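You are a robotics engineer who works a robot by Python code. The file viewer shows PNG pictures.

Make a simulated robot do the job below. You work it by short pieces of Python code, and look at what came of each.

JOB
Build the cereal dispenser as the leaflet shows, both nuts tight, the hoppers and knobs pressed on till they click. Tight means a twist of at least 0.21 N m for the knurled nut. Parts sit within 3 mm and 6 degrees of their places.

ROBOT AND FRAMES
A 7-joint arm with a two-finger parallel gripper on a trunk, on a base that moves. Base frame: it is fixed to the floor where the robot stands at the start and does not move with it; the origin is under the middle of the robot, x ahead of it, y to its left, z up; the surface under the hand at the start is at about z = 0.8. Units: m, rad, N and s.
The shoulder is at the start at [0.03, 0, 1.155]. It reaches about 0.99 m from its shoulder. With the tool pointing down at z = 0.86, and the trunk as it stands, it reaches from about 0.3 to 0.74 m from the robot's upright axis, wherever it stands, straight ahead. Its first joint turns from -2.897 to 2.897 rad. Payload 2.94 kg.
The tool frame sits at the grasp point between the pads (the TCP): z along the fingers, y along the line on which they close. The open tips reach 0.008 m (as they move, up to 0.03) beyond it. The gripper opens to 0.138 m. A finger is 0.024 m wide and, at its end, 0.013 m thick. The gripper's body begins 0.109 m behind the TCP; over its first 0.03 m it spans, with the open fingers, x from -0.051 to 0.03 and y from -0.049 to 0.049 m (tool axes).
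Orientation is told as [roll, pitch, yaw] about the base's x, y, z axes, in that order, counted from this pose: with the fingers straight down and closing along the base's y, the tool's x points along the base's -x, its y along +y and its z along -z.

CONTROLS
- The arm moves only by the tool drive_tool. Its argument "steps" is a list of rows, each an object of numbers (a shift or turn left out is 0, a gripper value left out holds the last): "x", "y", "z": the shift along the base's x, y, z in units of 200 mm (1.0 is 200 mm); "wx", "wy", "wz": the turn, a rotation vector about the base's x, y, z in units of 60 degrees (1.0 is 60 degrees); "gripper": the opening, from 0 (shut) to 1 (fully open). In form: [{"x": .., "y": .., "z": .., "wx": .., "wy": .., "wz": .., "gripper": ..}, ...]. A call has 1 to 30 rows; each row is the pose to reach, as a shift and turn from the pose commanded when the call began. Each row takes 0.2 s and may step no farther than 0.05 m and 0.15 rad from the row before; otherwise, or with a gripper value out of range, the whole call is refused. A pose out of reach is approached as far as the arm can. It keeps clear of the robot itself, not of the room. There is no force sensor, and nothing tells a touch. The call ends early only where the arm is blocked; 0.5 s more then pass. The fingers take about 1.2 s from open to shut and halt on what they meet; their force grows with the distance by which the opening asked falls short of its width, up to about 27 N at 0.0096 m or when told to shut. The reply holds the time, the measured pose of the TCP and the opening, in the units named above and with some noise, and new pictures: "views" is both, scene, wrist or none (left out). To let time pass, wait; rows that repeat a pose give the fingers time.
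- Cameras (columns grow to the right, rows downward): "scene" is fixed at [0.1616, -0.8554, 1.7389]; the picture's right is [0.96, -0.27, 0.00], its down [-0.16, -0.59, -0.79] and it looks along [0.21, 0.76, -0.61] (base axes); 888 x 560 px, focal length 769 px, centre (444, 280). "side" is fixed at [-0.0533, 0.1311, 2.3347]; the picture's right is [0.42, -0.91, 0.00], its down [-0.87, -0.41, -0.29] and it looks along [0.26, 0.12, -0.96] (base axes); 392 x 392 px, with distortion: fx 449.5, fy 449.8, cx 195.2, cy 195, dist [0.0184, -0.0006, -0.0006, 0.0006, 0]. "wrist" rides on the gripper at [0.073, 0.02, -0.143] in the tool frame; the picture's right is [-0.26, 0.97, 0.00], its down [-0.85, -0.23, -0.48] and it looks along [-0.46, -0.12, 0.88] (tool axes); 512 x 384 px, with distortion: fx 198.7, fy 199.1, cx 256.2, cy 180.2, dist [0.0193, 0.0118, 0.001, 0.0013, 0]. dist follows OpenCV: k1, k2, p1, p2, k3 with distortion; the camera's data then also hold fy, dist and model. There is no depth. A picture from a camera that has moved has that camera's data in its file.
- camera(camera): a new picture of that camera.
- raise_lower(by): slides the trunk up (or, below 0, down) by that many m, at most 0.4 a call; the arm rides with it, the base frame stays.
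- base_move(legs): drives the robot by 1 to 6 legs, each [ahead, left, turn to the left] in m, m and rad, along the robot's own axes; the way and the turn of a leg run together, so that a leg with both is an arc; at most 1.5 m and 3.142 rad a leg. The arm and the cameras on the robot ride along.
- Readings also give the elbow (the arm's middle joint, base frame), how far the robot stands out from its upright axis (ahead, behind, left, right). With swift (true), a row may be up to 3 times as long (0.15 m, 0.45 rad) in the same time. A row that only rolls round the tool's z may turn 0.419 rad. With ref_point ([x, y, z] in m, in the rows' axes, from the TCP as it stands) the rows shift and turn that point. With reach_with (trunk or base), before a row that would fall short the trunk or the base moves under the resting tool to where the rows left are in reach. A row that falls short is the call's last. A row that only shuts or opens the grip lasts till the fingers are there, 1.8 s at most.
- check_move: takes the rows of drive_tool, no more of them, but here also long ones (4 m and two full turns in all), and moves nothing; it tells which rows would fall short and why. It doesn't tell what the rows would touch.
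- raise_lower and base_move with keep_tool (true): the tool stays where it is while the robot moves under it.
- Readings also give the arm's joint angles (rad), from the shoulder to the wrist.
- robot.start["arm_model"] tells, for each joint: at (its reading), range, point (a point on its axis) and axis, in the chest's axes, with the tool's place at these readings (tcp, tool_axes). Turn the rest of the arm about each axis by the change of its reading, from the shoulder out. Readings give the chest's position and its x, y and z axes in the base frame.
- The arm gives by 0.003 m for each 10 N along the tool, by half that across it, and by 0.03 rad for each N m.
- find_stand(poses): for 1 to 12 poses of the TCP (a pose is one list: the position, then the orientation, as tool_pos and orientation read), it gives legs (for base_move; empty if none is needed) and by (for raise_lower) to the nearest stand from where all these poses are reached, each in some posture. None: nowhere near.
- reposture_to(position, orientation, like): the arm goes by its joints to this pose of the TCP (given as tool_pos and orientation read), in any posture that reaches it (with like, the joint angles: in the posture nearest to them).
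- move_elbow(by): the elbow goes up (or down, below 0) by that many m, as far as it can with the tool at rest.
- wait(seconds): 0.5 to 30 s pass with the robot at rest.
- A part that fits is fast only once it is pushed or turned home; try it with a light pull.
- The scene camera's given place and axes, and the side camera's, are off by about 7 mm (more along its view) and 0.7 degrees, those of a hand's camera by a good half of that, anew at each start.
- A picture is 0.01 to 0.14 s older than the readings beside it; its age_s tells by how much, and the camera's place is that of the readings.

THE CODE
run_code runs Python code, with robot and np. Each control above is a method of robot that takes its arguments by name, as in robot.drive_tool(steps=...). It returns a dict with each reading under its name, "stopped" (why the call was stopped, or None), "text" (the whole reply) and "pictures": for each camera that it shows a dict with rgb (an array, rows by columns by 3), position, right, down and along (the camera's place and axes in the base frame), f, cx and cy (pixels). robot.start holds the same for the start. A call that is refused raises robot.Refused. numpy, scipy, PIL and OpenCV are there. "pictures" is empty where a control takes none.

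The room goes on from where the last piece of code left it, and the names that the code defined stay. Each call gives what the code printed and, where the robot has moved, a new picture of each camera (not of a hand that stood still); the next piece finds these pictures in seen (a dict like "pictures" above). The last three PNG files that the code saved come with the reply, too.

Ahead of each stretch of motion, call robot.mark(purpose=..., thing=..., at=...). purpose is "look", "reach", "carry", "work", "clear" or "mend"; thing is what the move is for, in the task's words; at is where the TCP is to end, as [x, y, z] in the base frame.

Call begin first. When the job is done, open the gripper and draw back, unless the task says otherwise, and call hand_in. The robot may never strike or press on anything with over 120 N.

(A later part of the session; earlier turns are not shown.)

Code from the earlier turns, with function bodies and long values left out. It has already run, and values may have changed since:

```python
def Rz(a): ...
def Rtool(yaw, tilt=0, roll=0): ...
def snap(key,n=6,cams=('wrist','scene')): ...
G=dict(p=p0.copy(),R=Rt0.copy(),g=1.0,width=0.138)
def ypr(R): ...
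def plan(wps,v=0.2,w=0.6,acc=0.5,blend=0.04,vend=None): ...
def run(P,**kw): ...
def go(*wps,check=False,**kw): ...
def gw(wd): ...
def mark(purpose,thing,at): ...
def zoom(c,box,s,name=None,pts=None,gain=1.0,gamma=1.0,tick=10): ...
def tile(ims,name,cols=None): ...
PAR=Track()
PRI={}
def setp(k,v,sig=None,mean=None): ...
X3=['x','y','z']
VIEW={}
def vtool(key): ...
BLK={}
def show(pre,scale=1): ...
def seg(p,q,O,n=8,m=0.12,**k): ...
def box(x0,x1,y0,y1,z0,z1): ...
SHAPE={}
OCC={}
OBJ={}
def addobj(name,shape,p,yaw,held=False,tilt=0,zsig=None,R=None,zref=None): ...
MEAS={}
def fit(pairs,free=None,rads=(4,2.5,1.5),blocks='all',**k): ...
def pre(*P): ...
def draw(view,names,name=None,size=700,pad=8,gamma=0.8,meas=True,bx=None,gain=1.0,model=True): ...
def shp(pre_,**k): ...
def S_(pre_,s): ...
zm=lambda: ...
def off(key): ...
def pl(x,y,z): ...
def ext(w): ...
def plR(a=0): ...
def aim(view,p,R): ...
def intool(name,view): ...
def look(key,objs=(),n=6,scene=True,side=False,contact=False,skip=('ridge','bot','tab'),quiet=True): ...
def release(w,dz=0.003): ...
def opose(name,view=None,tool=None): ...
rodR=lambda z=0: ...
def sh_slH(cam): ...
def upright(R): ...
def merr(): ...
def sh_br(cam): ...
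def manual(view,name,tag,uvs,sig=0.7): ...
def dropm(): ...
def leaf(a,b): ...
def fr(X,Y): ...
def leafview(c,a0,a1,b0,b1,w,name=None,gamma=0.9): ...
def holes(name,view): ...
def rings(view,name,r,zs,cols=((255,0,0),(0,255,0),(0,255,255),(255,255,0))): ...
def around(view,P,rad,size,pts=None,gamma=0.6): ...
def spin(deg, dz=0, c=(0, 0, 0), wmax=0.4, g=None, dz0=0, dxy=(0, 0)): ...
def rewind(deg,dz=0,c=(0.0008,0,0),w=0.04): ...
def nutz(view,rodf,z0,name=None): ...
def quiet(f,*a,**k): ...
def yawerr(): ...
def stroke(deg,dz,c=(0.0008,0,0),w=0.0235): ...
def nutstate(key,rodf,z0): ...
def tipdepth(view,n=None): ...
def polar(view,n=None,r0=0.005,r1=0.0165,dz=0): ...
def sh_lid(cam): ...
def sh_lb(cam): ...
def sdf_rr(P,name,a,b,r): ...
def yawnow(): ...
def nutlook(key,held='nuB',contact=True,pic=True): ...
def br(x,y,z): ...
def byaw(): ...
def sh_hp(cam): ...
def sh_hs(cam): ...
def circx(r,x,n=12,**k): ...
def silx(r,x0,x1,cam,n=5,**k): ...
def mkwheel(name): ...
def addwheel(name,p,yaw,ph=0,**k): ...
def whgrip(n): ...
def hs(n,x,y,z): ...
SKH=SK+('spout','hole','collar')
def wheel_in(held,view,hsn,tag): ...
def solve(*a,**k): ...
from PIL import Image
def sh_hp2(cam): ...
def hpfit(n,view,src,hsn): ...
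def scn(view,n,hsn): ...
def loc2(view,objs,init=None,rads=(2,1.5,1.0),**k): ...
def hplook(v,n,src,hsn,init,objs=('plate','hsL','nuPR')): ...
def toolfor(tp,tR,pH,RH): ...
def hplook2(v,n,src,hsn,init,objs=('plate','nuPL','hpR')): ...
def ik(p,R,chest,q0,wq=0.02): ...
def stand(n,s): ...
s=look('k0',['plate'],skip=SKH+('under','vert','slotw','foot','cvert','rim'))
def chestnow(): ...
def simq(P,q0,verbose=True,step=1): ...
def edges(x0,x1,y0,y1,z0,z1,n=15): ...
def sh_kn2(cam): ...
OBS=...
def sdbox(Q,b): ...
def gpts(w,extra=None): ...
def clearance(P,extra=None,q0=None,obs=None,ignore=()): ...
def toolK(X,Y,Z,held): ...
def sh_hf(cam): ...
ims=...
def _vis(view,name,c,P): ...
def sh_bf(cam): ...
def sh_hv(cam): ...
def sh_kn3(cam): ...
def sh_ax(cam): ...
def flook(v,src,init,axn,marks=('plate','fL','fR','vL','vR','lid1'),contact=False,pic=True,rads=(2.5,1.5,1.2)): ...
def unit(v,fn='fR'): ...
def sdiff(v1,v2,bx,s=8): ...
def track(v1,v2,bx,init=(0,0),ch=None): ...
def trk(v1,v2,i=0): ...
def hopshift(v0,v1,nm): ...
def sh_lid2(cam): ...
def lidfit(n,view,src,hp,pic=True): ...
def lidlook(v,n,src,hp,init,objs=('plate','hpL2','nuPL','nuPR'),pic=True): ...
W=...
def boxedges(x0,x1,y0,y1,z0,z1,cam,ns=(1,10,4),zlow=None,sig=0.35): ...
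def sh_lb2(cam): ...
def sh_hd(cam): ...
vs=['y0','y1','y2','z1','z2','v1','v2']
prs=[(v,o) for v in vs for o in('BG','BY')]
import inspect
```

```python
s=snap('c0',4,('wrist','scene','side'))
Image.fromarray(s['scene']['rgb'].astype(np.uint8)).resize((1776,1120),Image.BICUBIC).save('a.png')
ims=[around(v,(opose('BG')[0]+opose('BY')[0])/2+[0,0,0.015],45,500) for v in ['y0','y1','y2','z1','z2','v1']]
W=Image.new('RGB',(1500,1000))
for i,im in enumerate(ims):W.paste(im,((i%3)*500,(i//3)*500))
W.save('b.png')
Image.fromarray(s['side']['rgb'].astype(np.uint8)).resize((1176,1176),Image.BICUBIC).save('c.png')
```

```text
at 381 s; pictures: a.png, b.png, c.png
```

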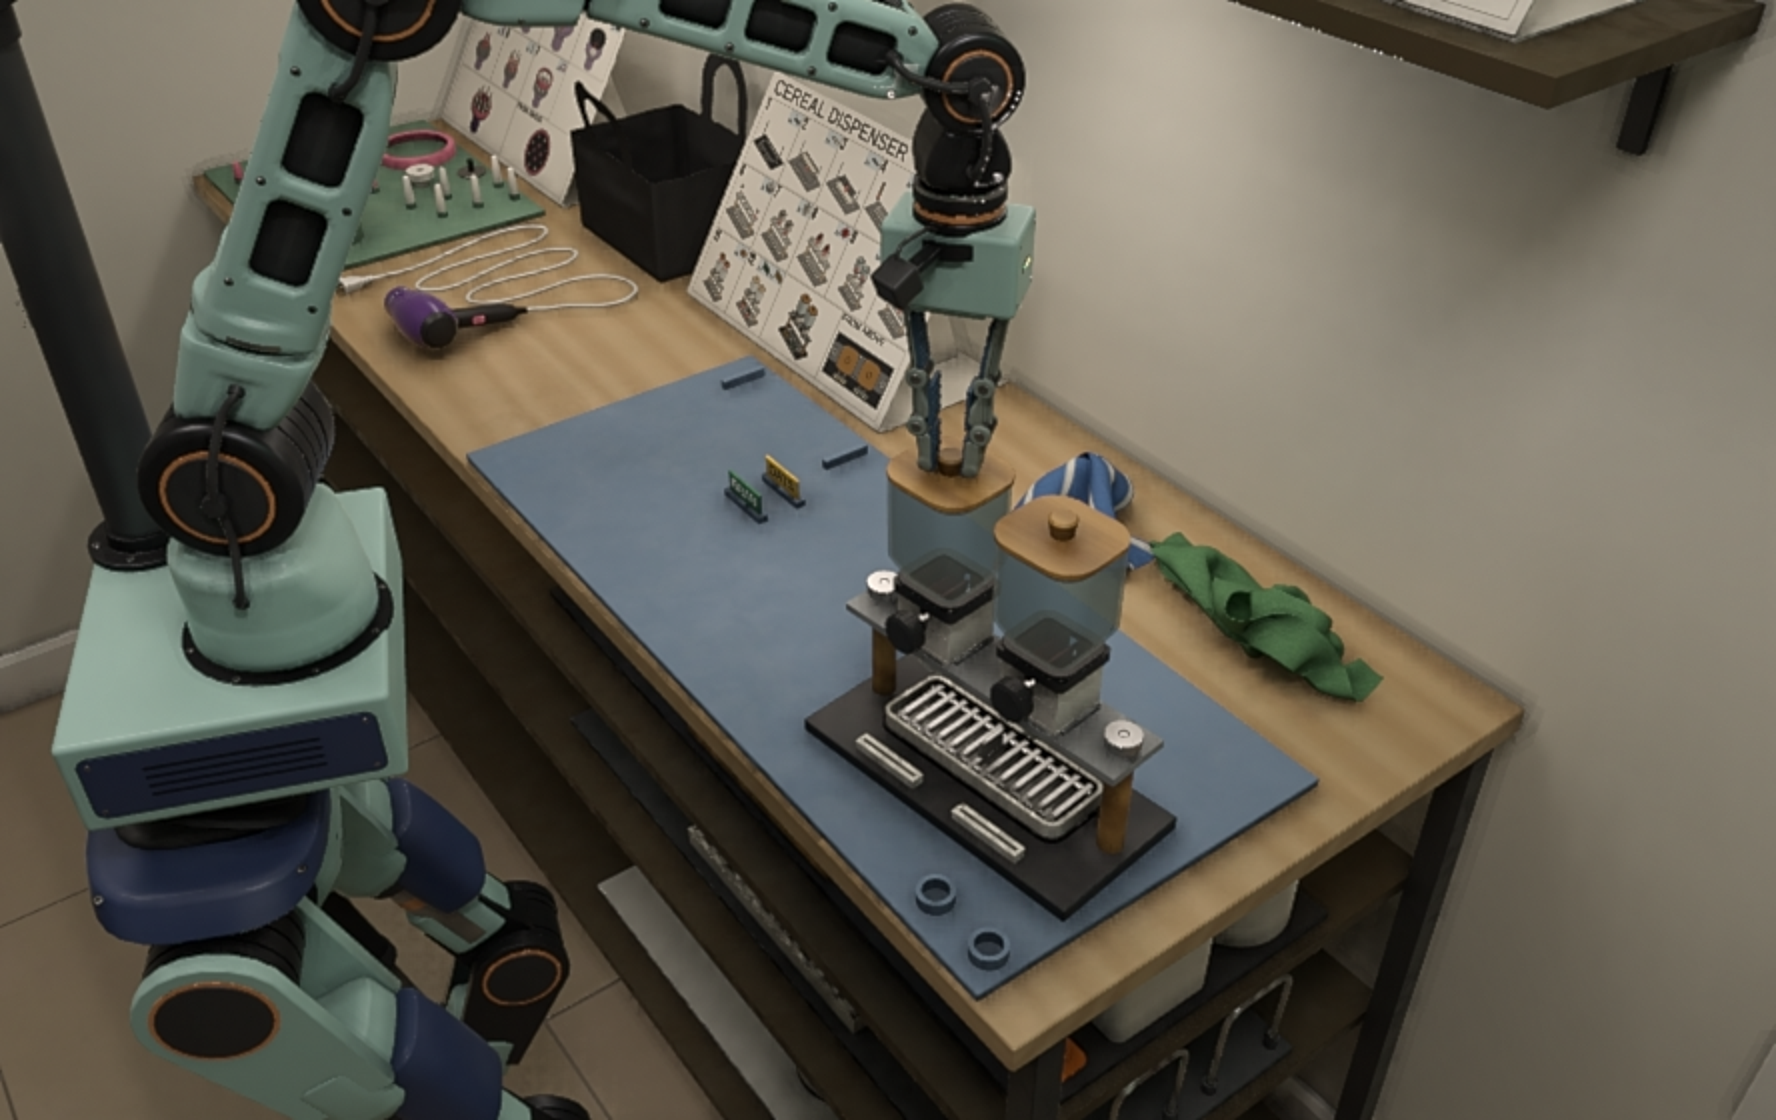

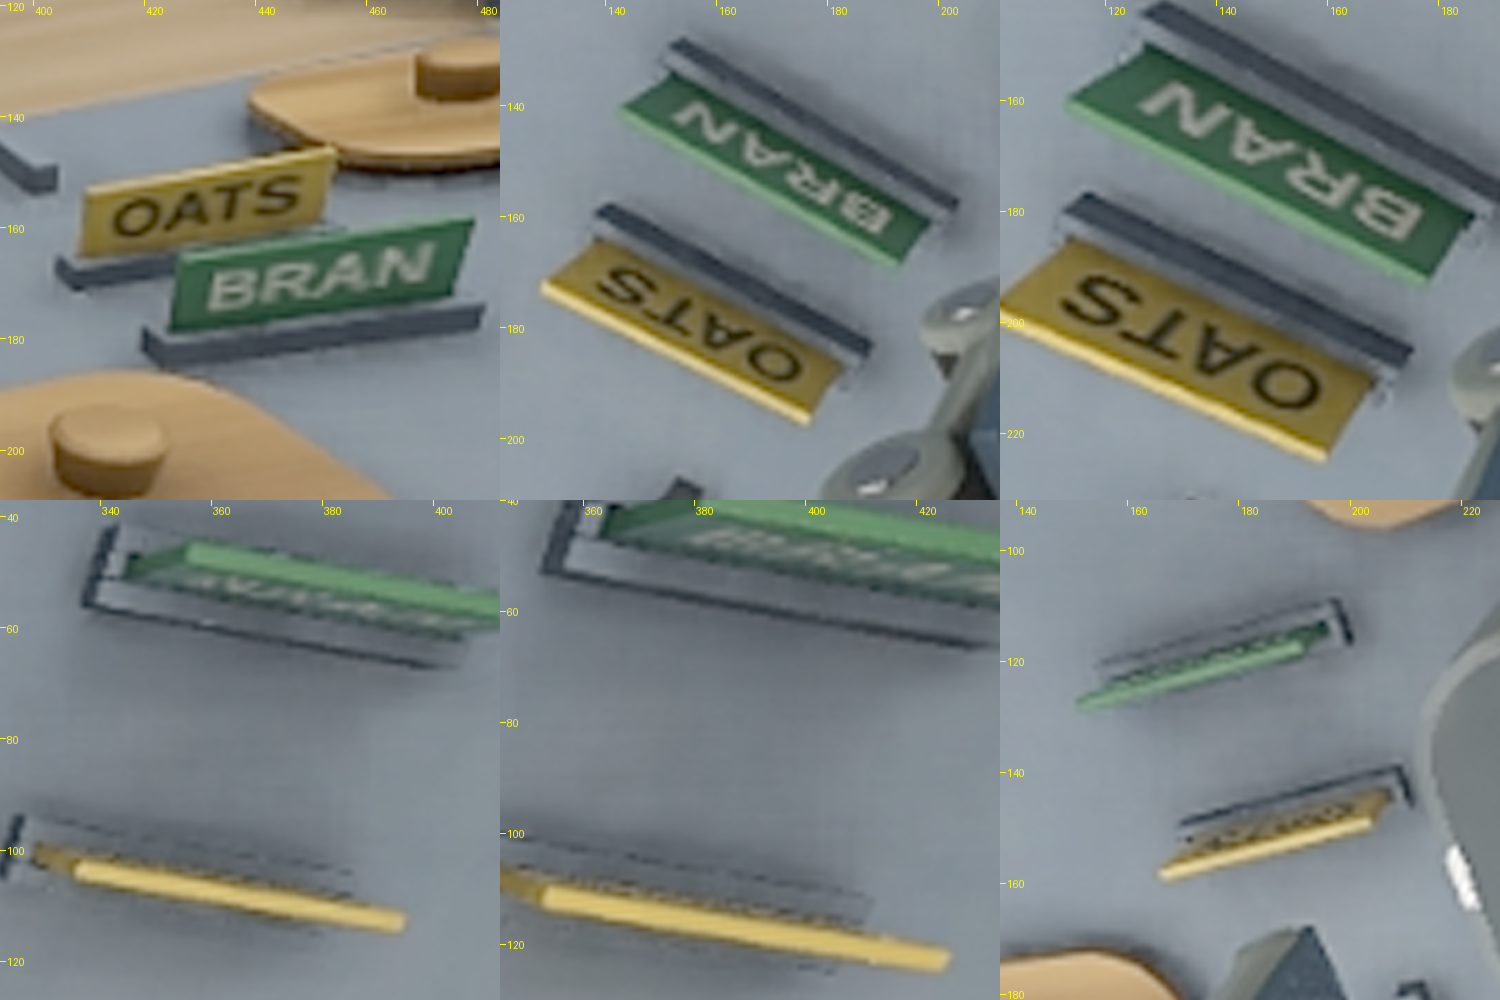

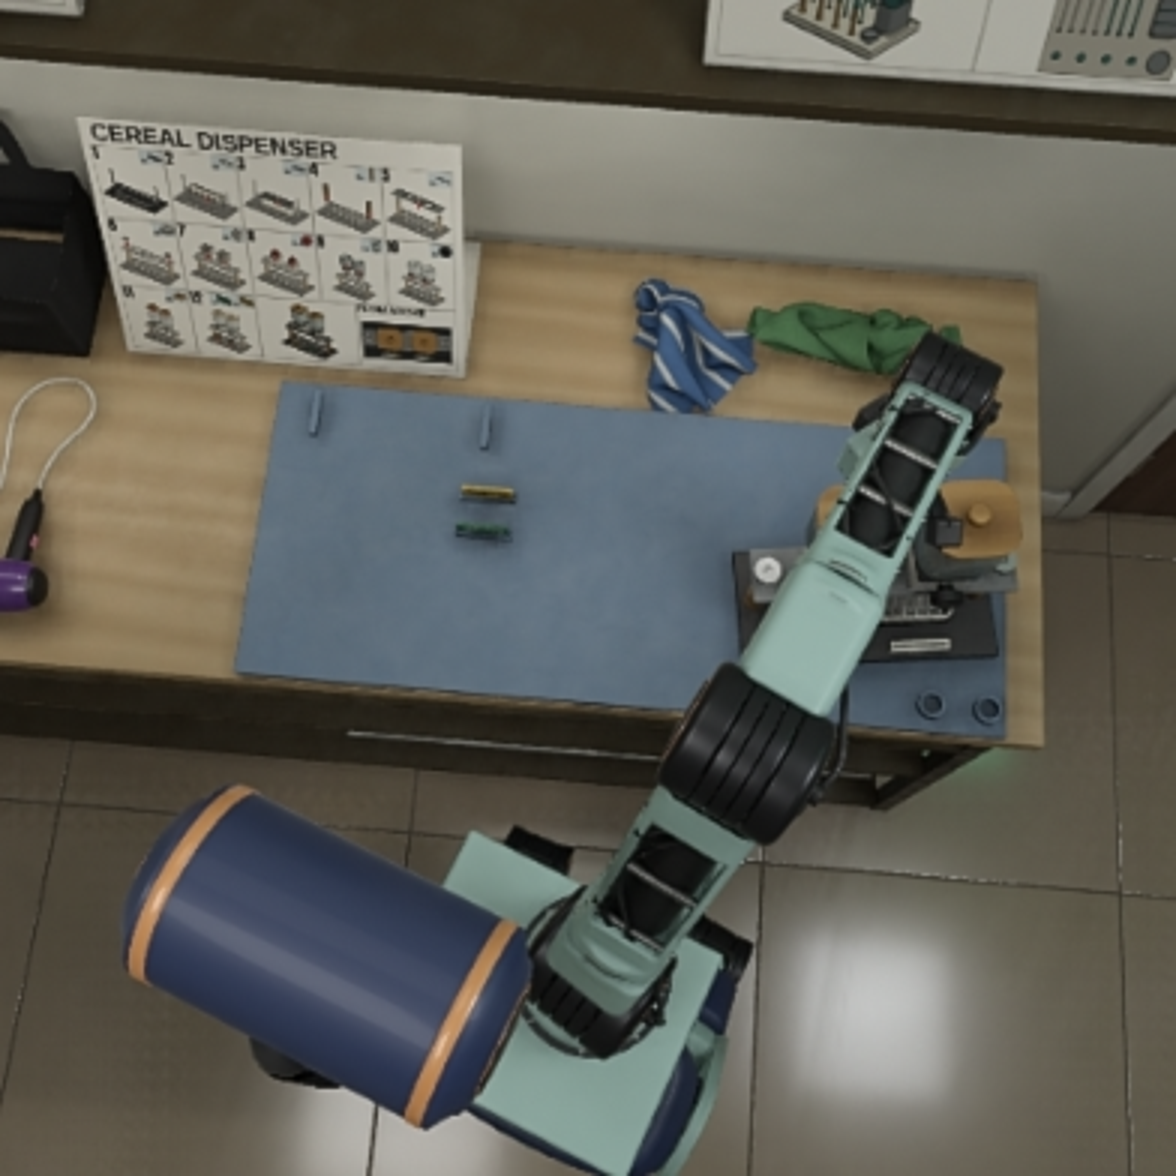

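```python
OBS['lidL']=(-0.033,0.047,0.012,0.099,0.26,0.278)
for n in('BG','BY'):
    for a in 'ab':setp(n+'.'+a,0,0.01)
print([round(ext(w),4) for w in(0.05,0.056,0.06,0.07,0.078,0.08)])
TILT=30
def labelgrasp(p,R,u0=0.003,h0=0.0175,w=0.059):
    yaw=np.rad2deg(np.arctan2(R[1,0],R[0,0]));Rt_=Rtool(yaw,TILT)
    tip=p+Rz(yaw)@np.array([u0,0,h0]);return tip-Rt_[:,2]*ext(w),Rt_
pg,Rg=labelgrasp(*opose('BG'));print(pg,ypr(Rg))
p0=G['p'].copy();DC=np.array([0.0002,0.0015,0.0009])
W=[dict(p=p0+[0,0,0.055],g=gw(0.040),v=0.12,b=0.02),dict(p=p0+plR()@np.array([-0.02,0.13,0.055]),R=Rtool(48,6),g=gw(0.06),b=0.06),dict(p=pg+DC+[0,0,0.09],R=Rg,g=gw(0.08),b=0.06),dict(p=pg+DC+[0,0,0.022],R=Rg,v=0.1)]
G0=dict(G);G['g']=gw(0.04)
P=go(*W,v=0.25,w=0.66,check=True);clearance(P);q=simq(P,G['q'],step=3)
G.update(G0)
for sy in(-1,1):
    ps,Rs=labelgrasp(pl(PAR['PL.sx'],sy*PAR['PL.sy'],0),plR())
    Q=[(ps+[0,0,dz],Rs,gw(0.075)) for dz in(0.06,0.04,0.02,0)]
    clearance(Q,q0=q);simq(Q,q)
```

```text
[0.03, 0.0294, 0.029, 0.028, 0.0266, 0.0262]
[0.3657 0.4552 0.8521] [20.7106 30.     -0.    ]
18 rows: every row is in reach
{'hpR': (0.041, 0), 'hpL': (0.02, 0), 'hsR': (0.131, 0), 'hsL': (0.122, 0), 'axR': (0.161, 0), 'axL': (0.143, 0), 'br': (0.159, 8), 'nuR': (0.206, 0), 'nuL': (0.144, 8), 'tray': (0.244, 9), 'plate': (0.231, 10), 'table': (0.036, 17), 'knR': (0.15, 0), 'knL': (0.131, 0), 'lidR': (0.034, 0), 'lidL': (0.004, 0)}
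0 tcp [0.007 0.056 0.312] q [ 0.2   0.35  0.13  1.53 -0.05  1.26 -1.09] e 0.000 d 0.559 elb [-0.28  0.24  0.66]
3 tcp [0.001 0.099 0.354] q [ 0.17  0.23  0.15  1.58 -0.01  1.31 -0.99] e 0.000 d 0.549 elb [-0.31  0.27  0.67]
6 tcp [0.005 0.227 0.317] q [ 0.06  0.03  0.24  1.94  0.09  1.02 -0.63] e 0.000 d 0.458 elb [-0.36  0.32  0.69]
9 tcp [0.05  0.33  0.223] q [-0.17  0.12  0.32  2.17 -0.06  0.51 -0.05] e 0.000 d 0.391 elb [-0.33  0.33  0.68]
12 tcp [0.091 0.422 0.134] q [-1.05  0.39 -0.33  2.21 -0.48  0.11  0.83] e 0.000 d 0.380 elb [-0.25  0.42  0.65]
15 tcp [0.099 0.442 0.08 ] q [-1.25  0.6  -0.5   2.19 -0.4  -0.06  0.93] e 0.000 d 0.386 elb [-0.22  0.48  0.61]
17 tcp [0.1   0.443 0.053] q [-1.27  0.69 -0.51  2.18 -0.37 -0.13  0.94] e 0.000 d 0.389 elb [-0.21  0.5   0.59]
{'hpR': (0.039, 0), 'hpL': (0.039, 0), 'hsR': (0.026, 0), 'hsL': (0.04, 0), 'axR': (0.043, 0), 'axL': (0.052, 0), 'br': (0.024, 0), 'nuR': (0.032, 3), 'nuL': (0.112, 3), 'tray': (0.006, 3), 'plate': (0.013, 3), 'table': (0.025, 3), 'knR': (0.022, 0), 'knL': (0.035, 0), 'lidR': (0.058, 0), 'lidL': (0.076, 0)}
0 tcp [-0.067 -0.056  0.103] q [-0.15  0.85 -0.97  1.99 -1.61 -1.1   0.94] e 0.000 d 0.443 elb [-0.15  0.22  0.55]
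1 tcp [-0.067 -0.056  0.083] q [-0.13  0.89 -0.93  1.99 -1.56 -1.09  0.9 ] e 0.000 d 0.443 elb [-0.14  0.21  0.54]
2 tcp [-0.067 -0.056  0.063] q [-0.11  0.93 -0.9   1.99 -1.52 -1.08  0.86] e 0.000 d 0.445 elb [-0.13  0.2   0.53]
3 tcp [-0.067 -0.056  0.043] q [-0.09  0.97 -0.87  1.98 -1.47 -1.07  0.82] e 0.000 d 0.446 elb [-0.13  0.19  0.52]
{'hpR': (0.039, 0), 'hpL': (0.039, 0), 'hsR': (0.041, 0), 'hsL': (0.026, 0), 'axR': (0.053, 0), 'axL': (0.042, 0), 'br': (0.024, 0), 'nuR': (0.112, 3), 'nuL': (0.032, 3), 'tray': (0.006, 3), 'plate': (0.013, 3), 'table': (0.025, 3), 'knR': (0.035, 0), 'knL': (0.022, 0), 'lidR': (0.076, 0), 'lidL': (0.058, 0)}
0 tcp [-0.067  0.056  0.103] q [-0.37  0.65 -0.95  2.32 -1.52 -0.9   0.83] e 0.000 d 0.347 elb [-0.17  0.28  0.61]
1 tcp [-0.067  0.056  0.083] q [-0.34  0.71 -0.91  2.32 -1.45 -0.92  0.77] e 0.000 d 0.347 elb [-0.16  0.27  0.59]
2 tcp [-0.067  0.056  0.063] q [-0.31  0.76 -0.87  2.31 -1.38 -0.94  0.72] e 0.000 d 0.348 elb [-0.15  0.26  0.58]
3 tcp [-0.067  0.056  0.043] q [-0.29  0.82 -0.84  2.31 -1.31 -0.96  0.67] e 0.000 d 0.351 elb [-0.13  0.26  0.56]
at 381 s; pictures: scene, wrist, side
```

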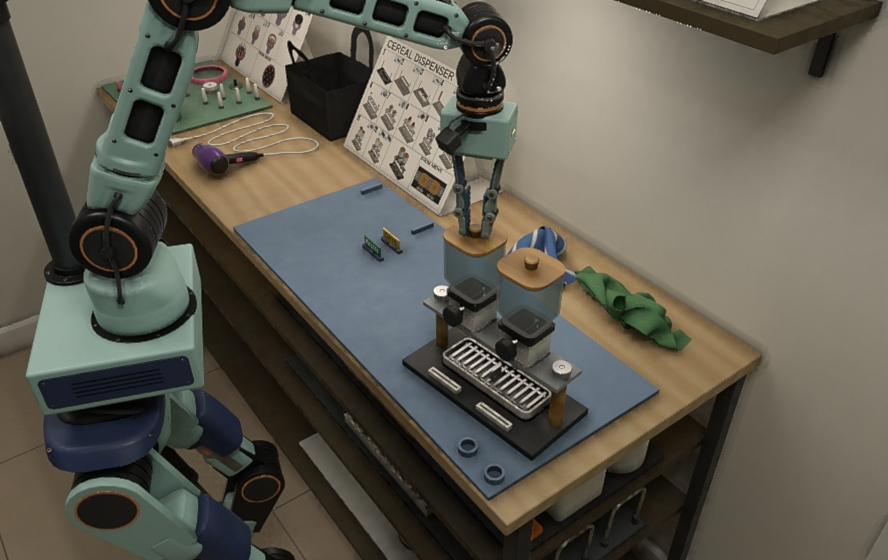

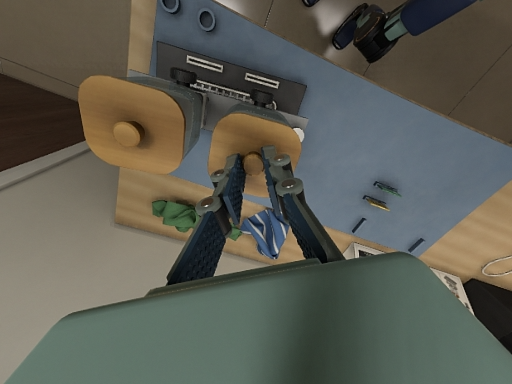

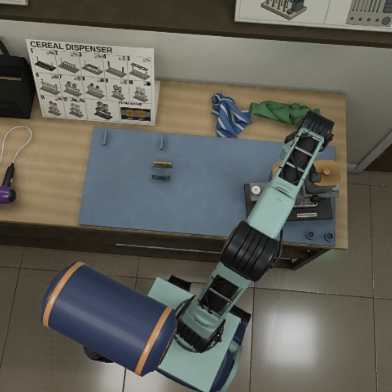

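```python
TILT=27
pg,Rg=labelgrasp(*opose('BG'));print(pg,ypr(Rg))
def Wl():
    return [dict(p=p0+[0,0,0.055],g=gw(0.040),v=0.12,b=0.02),dict(p=p0+plR()@np.array([-0.0,0.13,0.055]),R=Rtool(35,2),g=gw(0.06),b=0.06),dict(p=pg+DC+[0,0,0.11],R=Rtool(20.7,17),g=gw(0.08),b=0.06),dict(p=pg+DC+[0,0,0.022],R=Rg,v=0.15)]
G0=dict(G);G['g']=gw(0.04)
P=go(*Wl(),v=0.25,w=0.66,check=True);clearance(P);q=simq(P,G['q'],step=2)
G.update(G0)
```

```text
[0.3669 0.4557 0.8528] [20.7106 27.      0.    ]
18 rows: every row is in reach
{'hpR': (0.041, 0), 'hpL': (0.019, 0), 'hsR': (0.131, 0), 'hsL': (0.121, 0), 'axR': (0.16, 0), 'axL': (0.142, 0), 'br': (0.167, 9), 'nuR': (0.205, 0), 'nuL': (0.151, 8), 'tray': (0.253, 9), 'plate': (0.236, 17), 'table': (0.037, 17), 'knR': (0.15, 0), 'knL': (0.131, 0), 'lidR': (0.034, 0), 'lidL': (0.003, 0)}
0 tcp [0.007 0.056 0.311] q [ 0.2   0.35  0.13  1.54 -0.05  1.26 -1.09] e 0.000 d 0.558 elb [-0.28  0.24  0.66]
2 tcp [0.007 0.062 0.35 ] q [ 0.19  0.32  0.13  1.46 -0.04  1.36 -1.06] e 0.000 d 0.574 elb [-0.29  0.25  0.66]
4 tcp [0.007 0.13  0.354] q [ 0.1   0.21  0.15  1.61 -0.02  1.31 -0.75] e 0.000 d 0.543 elb [-0.31  0.28  0.68]
6 tcp [0.016 0.208 0.333] q [-0.    0.13  0.2   1.76 -0.01  1.19 -0.4 ] e 0.000 d 0.504 elb [-0.33  0.31  0.68]
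8 tcp [0.041 0.279 0.277] q [-0.12  0.16  0.26  1.91 -0.03  0.95 -0.14] e 0.000 d 0.465 elb [-0.32  0.32  0.68]
10 tcp [0.067 0.35  0.219] q [-0.29  0.25  0.27  2.   -0.14  0.71  0.19] e 0.000 d 0.443 elb [-0.28  0.32  0.67]
12 tcp [0.092 0.416 0.16 ] q [-0.55  0.38  0.18  2.01 -0.32  0.51  0.57] e 0.000 d 0.438 elb [-0.24  0.35  0.65]
14 tcp [0.1  0.44 0.11] q [-0.79  0.48 -0.02  2.06 -0.46  0.29  0.82] e 0.000 d 0.423 elb [-0.21  0.4   0.63]
16 tcp [0.101 0.443 0.062] q [-1.1   0.62 -0.35  2.13 -0.47  0.01  0.95] e 0.000 d 0.403 elb [-0.2   0.46  0.61]
17 tcp [0.101 0.443 0.054] q [-1.15  0.65 -0.4   2.14 -0.45 -0.04  0.96] e 0.000 d 0.401 elb [-0.2   0.48  0.6 ]
at 381 s; pictures: scene, wrist, side
```

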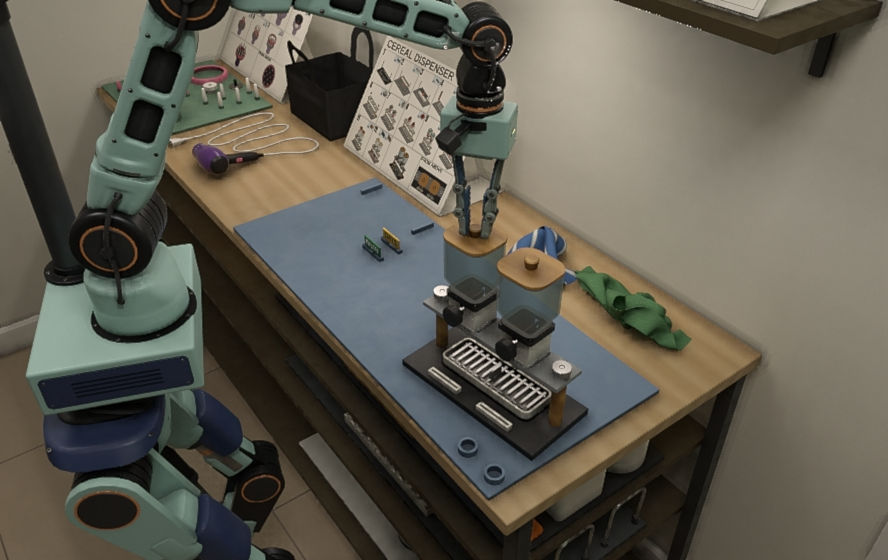

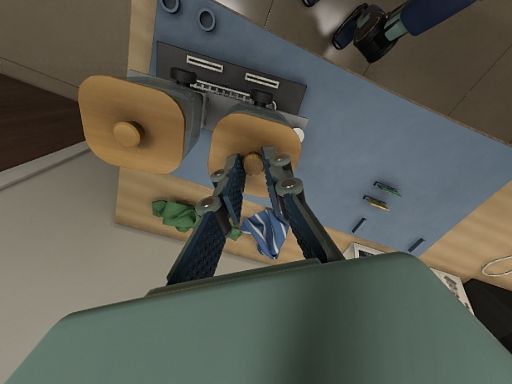

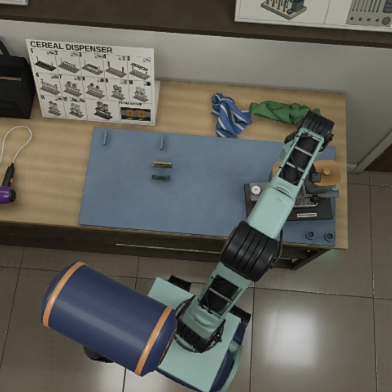

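```python
mark('clear','lid',p0+[0,0,0.055])
release(0.040,0.0015)
print(G['width'])
if G['width']>0.034:
    mark('reach','green BRAN label',pg)
    go(*Wl(),v=0.25,w=0.66)
    look('b1',['BG','BY','HG','HY'],skip=SKH)
    draw('b1',['BG','BY','HG','HY'],'a.png',1100,pad=25)
```

```text
t 381.6 stop None | p [0.4687 0.0722 1.1208] ypr [57.57 -0.21 -0.14] | err mm [ 0.6 -0.3 -1.4] deg [-0.26 -0.03 -0.3 ] | w 0.0404 | q [0.202, 0.354, 0.129, 1.566, -0.049, 1.225, -1.08] chest z 1.1535
0.0404
t 385.7 stop None | p [0.3659 0.4577 0.8749] ypr [20.78 26.99  0.08] | err mm [-1.2  0.5 -0.9] deg [0.06 0.04 0.11] | w 0.079 | q [-1.171, 0.656, -0.421, 2.149, -0.593, -0.051, 1.114] chest z 1.1535
b1 mean err [-1.3 -0.1 -0.6] [ 0.13 -0.03  0.08]
at 386 s; pictures: scene, wrist, side, a.png
```

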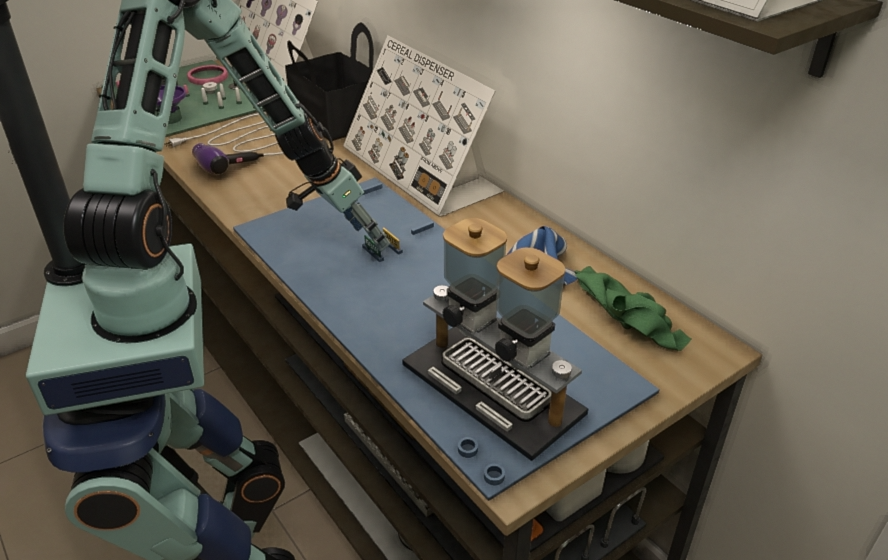

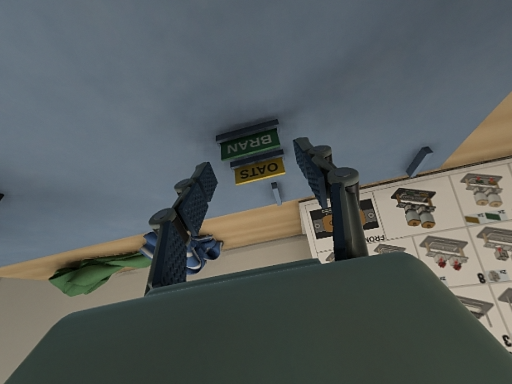

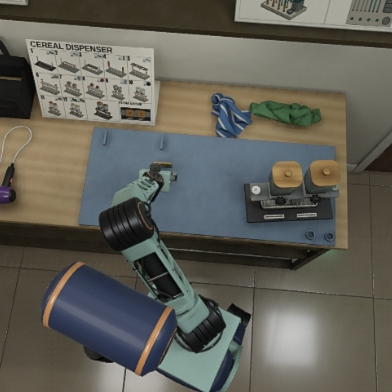

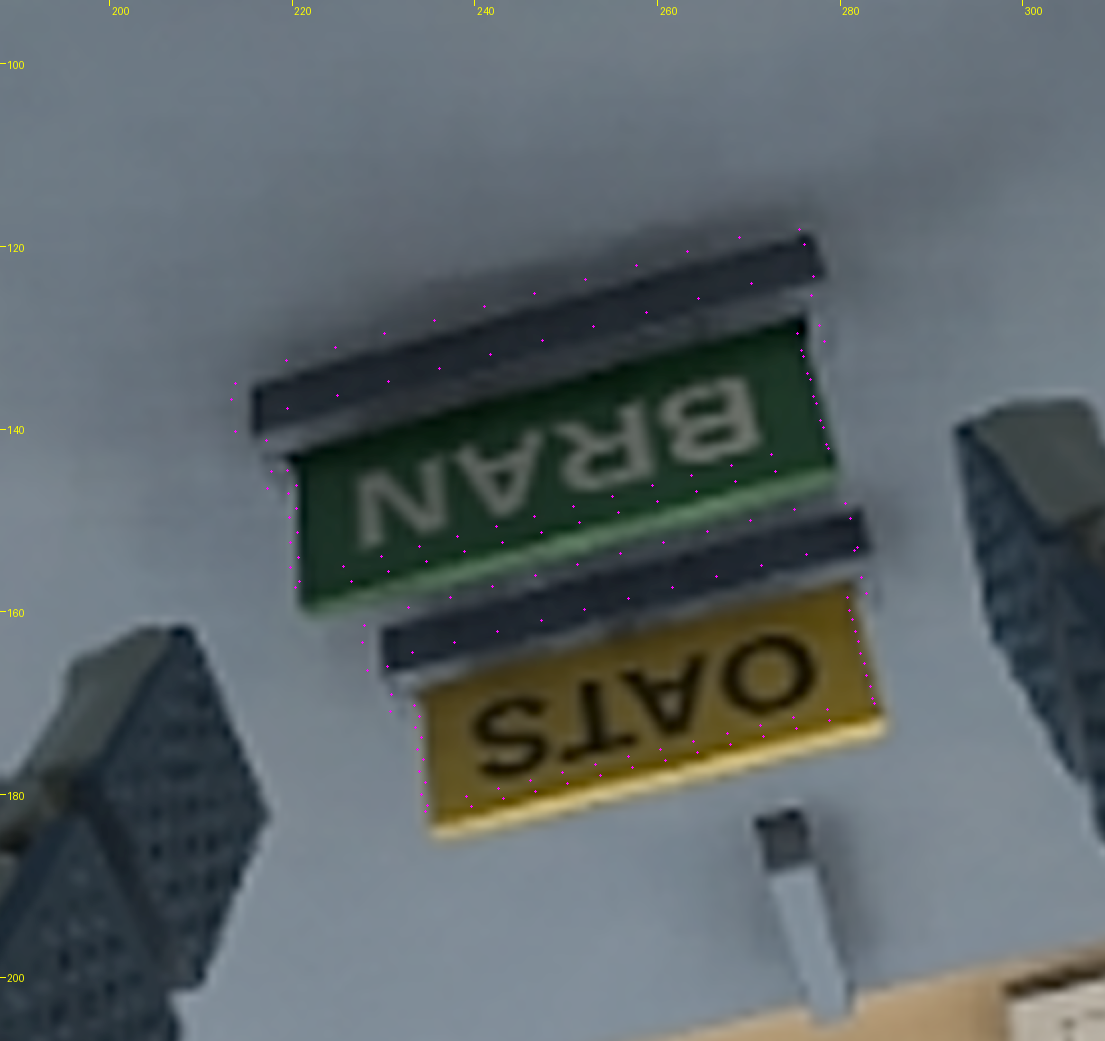

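```python
def sh_lb3(cam):
    b,t,h,z0=S_('B2','b t h z0');s=1 if cam[0]>0 else -1;L=[]
    steep=abs(cam[0])<0.25*(cam[2]-h)
    tg='bot' if steep else 'cy'
    L.append(seg([s*t,-b,h],[s*t,b,h],[0,0,1],14,0.06,tag=tg,pol=-1,sig=0.3))
    L.append(seg([-s*t,-b,h],[-s*t,b,h],[-s,0,0],14,0.06,tag='sy',sig=0.5))
    for e in(1,-1):
        x=-s*t if e*cam[1]>b else s*t
        L.append(seg([x,e*b,0.012],[x,e*b,h-0.002],[0,e,0],6,0.05,tag='bot' if steep else 'sz',sig=0.3))
        L.append(seg([x,e*b,z0+0.001],[x,e*b,0.012],[0,e,0],5,0.1,tag='szb',sig=0.3))
        L.append(seg([-t,e*b,h],[t,e*b,h],[0,e,0],1,0.5,tag='sx' if steep else 'bot',sig=0.4))
    L.append(seg([s*t,-b,z0],[s*t,b,z0],[0,0,-1],14,0.06,tag='syb',sig=0.3))
    L.append(seg([s*t,-b,h],[s*t,b,h],[s,0,0],14,0.06,tag='sy' if steep else 'bot',pol=1,sig=0.5))
    return L
SHAPE['label3']=sh_lb3
def sh_hd2(cam):
    a,b,h=S_('HD','a b h');s=1 if cam[0]>0 else -1;steep=abs(cam[0])<0.25*(cam[2]-h);L=[]
    L.append(seg([s*a,-b,h],[s*a,b,h],[0,0,1],12,0.06,tag='bot' if steep else 'cy',pol=-1,sig=0.3))
    L.append(seg([s*a,-b,0],[s*a,b,0],[0,0,-1],12,0.06,tag='bot' if steep else 'hb',pol=-1,sig=0.35))
    for e in(1,-1):
        x=-s*a if e*cam[1]>b else s*a
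        L.append(seg([x,e*b,0],[x,e*b,h],[0,e,0],2,0.3,tag='bot' if steep else 'sz',pol=-1,sig=0.35))
    return L
SHAPE['holder2']=sh_hd2
for n in('BG','BY'):OBJ[n]['shape']='label3'
for n in('HG','HY'):OBJ[n]['shape']='holder2'
for k in [k for k in BLK if k.split(':')[-1] in('BG','BY','HG','HY')]:BLK.pop(k);MEAS.pop(k,None)
setp('B2.h',0.030,0.002);setp('B2.t',0.0015,0.0003);setp('B2.b',0.030,0.001)
for a,v in(('a',0.0058),('b',0.0335),('h',0.008)):setp('HD.'+a,v,0.001)
for n,m in(('HG','BG'),('HY','BY')):
    for a in 'xyc':setp(n+'.'+a,PAR[m+'.'+a],0.02 if a!='c' else 0.1)
SKL=SKH+('szb','syb')
VL=['y0','y1','y2','z1','z2','v1','v2','b1']
print({v:VIEW[v].get('objs') for v in VL})
VIEW['b1']['objs']=[];VIEW['b1']['skip']=SKL
for a in X3:PRI['b1.'+a]=(0,0.002)
prs=[('b1',o) for o in('BG','BY','HG','HY')]
fit(prs,free=pre('b1.'),rads=(3,2,1.5),tags=('cy','sz','hb'),blocks=None);show('b1.')
draw('b1',['BG','BY','HG','HY'],'a.png',1100,pad=10)
```

```text
{'y0': ['BG', 'BY', 'HG', 'HY'], 'y1': ['BG', 'BY', 'HG', 'HY'], 'y2': ['BG', 'BY', 'HG', 'HY'], 'z1': ['BG', 'BY', 'HG', 'HY'], 'z2': ['BG', 'BY', 'HG', 'HY'], 'v1': ['BG', 'BY', 'HG', 'HY'], 'v2': ['BG', 'BY', 'HG', 'HY'], 'b1': ['BG', 'BY', 'HG', 'HY']}
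b1/BG:26,0.46 b1/BY:26,0.29 b1/HG:28,0.35 b1/HY:28,0.30
b1. x=-0.0004(0.0003) y=-0.0009(0.0001) z=-0.0014(0.0003) a=0.0008(0.0014) b=-0.0020(0.0014) c=-0.0007(0.0013)
at 386 s; pictures: a.png
```

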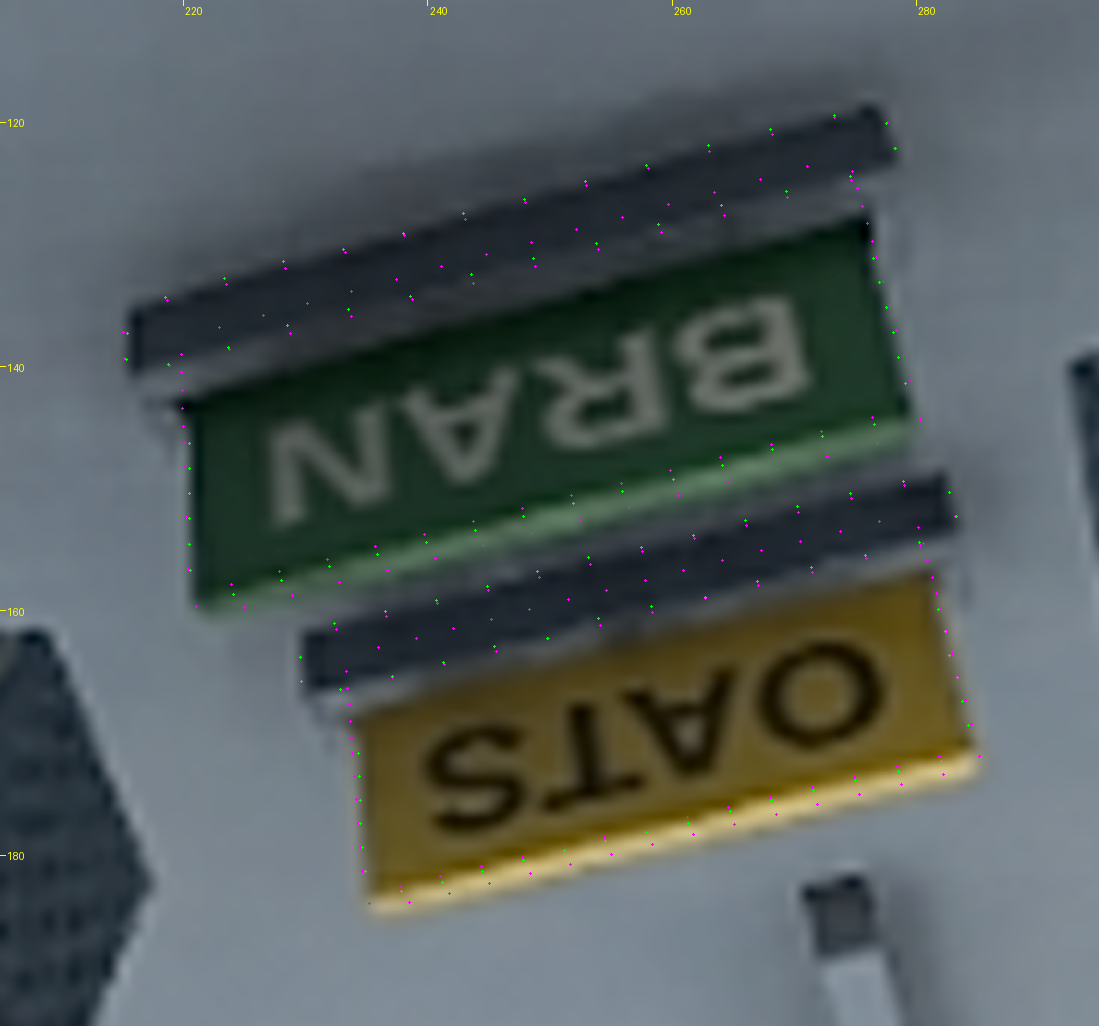

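```python
for v in VL:
    VIEW[v]['objs']=[];VIEW[v]['skip']=SKL
prs=[(v,o) for v in VL for o in('BG','BY','HG','HY')]
fr=sum([pre(k) for k in('b1.','BG.','BY.','HG.','HY.','B2.','HD.')],[])
fit(prs,free=fr,rads=(1.5,1.2,1.0),blocks=None)
for k in('b1.','BG.','BY.','HG.','HY.','B2.','HD.'):show(k)
ims=[draw(v,['BG','BY','HG','HY'],None,700,pad=6) for v in('y0','y2','z1','b1')]
W=Image.new('RGB',(1400,1400))
for i,im in enumerate(ims):W.paste(im,((i%2)*700,(i//2)*700))
W.save('a.png')
print(intool('BG','b1'),off('b1')[0])
```

```text
Traceback (most recent call last):
  File "code204", line 4, in <module>
    fr=sum([pre(k) for k in('b1.','BG.','BY.','HG.','HY.','B2.','HD.')],[])
TypeError: can only concatenate list (not "function") to list
at 386 s; pictures: none, as the robot has not moved
```

```python
fr=lambda k:k.startswith(('b1.','BG.','BY.','HG.','HY.','B2.','HD.'))
fit(prs,free=fr,rads=(1.5,1.2,1.0),blocks=None)
for k in('b1.','BG.','BY.','HG.','HY.','B2.','HD.'):show(k)
ims=[draw(v,['BG','BY','HG','HY'],None,700,pad=6) for v in('y0','y2','z1','b1')]
W=Image.new('RGB',(1400,1400))
for i,im in enumerate(ims):W.paste(im,((i%2)*700,(i//2)*700))
W.save('a.png')
print(intool('BG','b1'),off('b1')[0])
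```

```text
y0/BG:37,0.18 y0/BY:40,0.36 y0/HG:27,0.25 y0/HY:21,0.28 y1/BG:40,0.09 y1/BY:40,0.08 y1/HG:28,0.07 y1/HY:26,0.07 y2/BG:40,0.07 y2/BY:40,0.05 y2/HG:28,0.08 y2/HY:28,0.08 z1/BG:30,0.19 z1/BY:30,0.15 z2/BG:30,0.29 z2/BY:30,0.16 v1/BG:30,0.19 v1/BY:40,0.10 v1/HY:28,0.19 v2/BG:30,0.35 v2/BY:33,0.11 v2/HY:28,0.08 b1/BG:39,0.07 b1/BY:40,0.15 b1/HG:28,0.13 b1/HY:28,0.11
b1. x=-0.0009(0.0003) y=-0.0009(0.0001) z=-0.0010(0.0003) a=0.0000(0.0014) b=-0.0000(0.0013) c=0.0000(0.0013)
BG. x=0.3758(0.0003) y=0.4592(0.0001) z=0.0000(0.0000) c=0.3675(0.0021) a=0.0026(0.0039) b=-0.0001(0.0079)
BY. x=0.4187(0.0002) y=0.4754(0.0001) z=0.0000(0.0000) c=0.3631(0.0023) a=0.0012(0.0039) b=-0.0022(0.0071)
HG. x=0.3757(0.0002) y=0.4593(0.0001) z=0.0000(0.0000) c=0.3635(0.0029) a=0.0000(0.0000) b=0.0000(0.0000)
HY. x=0.4189(0.0002) y=0.4754(0.0001) z=0.0000(0.0000) c=0.3616(0.0025) a=0.0000(0.0000) b=0.0000(0.0000)
B2. b=0.0298(0.0000) t=0.0012(0.0000) h=0.0311(0.0001) z0=0.0000(0.0020)
HD. a=0.0059(0.0002) b=0.0334(0.0001) h=0.0081(0.0001)
(array([ 0.0202, -0.0011,  0.0628]), array([ 0.294 , 27.012 ,  0.1567])) [0.0016 0.0009 0.0013]
at 386 s; pictures: a.png
```

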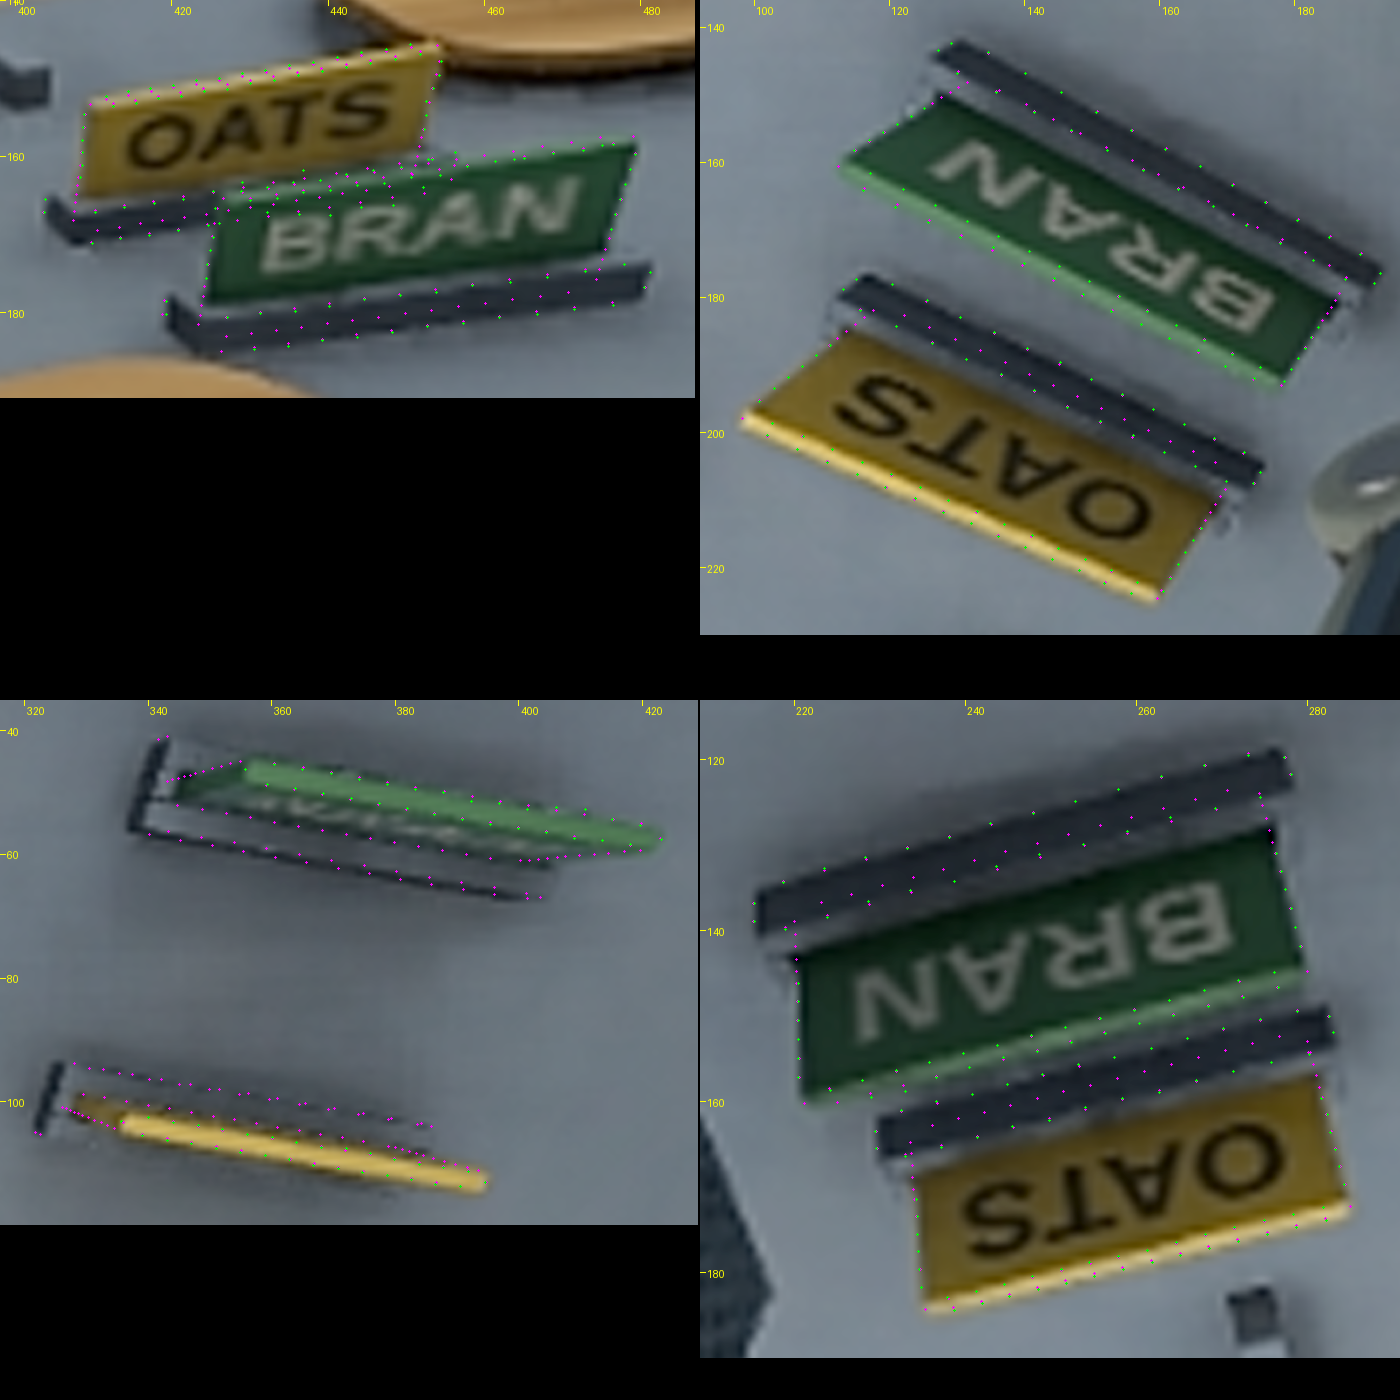

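```python
pg,Rg=labelgrasp(*opose('BG'),u0=0.002,h0=0.018)
mark('reach','green BRAN label',pg)
go(dict(**aim('b1',pg,Rg),g=gw(0.072)),v=0.06)
look('b2',[],skip=SKL)
loc2('b2',['BG','BY','HG','HY'],init='b1',rads=(2,1.5,1.0))
print(intool('BG','b2'),(vtool('b2')[0]-pg)*1000)
draw('b2',['BG','BY','HG','HY'],'a.png',1100,pad=25)
around('b2S',opose('BG')[0]+[0,0,0.02],30,900).save('b.png')
```

```text
t 386.5 stop None | p [0.3671 0.4569 0.853 ] ypr [20.89 26.73 -0.28] | err mm [ 0.2  0.8 -1.6] deg [-0.19  0.14 -0.21] | w 0.0725 | q [-1.192, 0.724, -0.443, 2.136, -0.569, -0.094, 1.115] chest z 1.1535
b2 mean err [-0.8  0.5 -1.3] [-0.2   0.09 -0.17]
b2/BG:38,0.08 b2/BY:40,0.36 b2/HG:22,0.43 b2/HY:28,0.29
b2. x=-0.0030(0.0003) y=-0.0002(0.0001) z=0.0001(0.0002) a=-0.0076(0.0013) b=0.0003(0.0012) c=-0.0113(0.0012)
(array([ 0.0087, -0.0008,  0.0456]), array([ 1.0112, 26.5284,  1.2659])) [-1.8415  0.9481  0.7429]
at 387 s; pictures: scene, wrist, side, a.png, b.png
```

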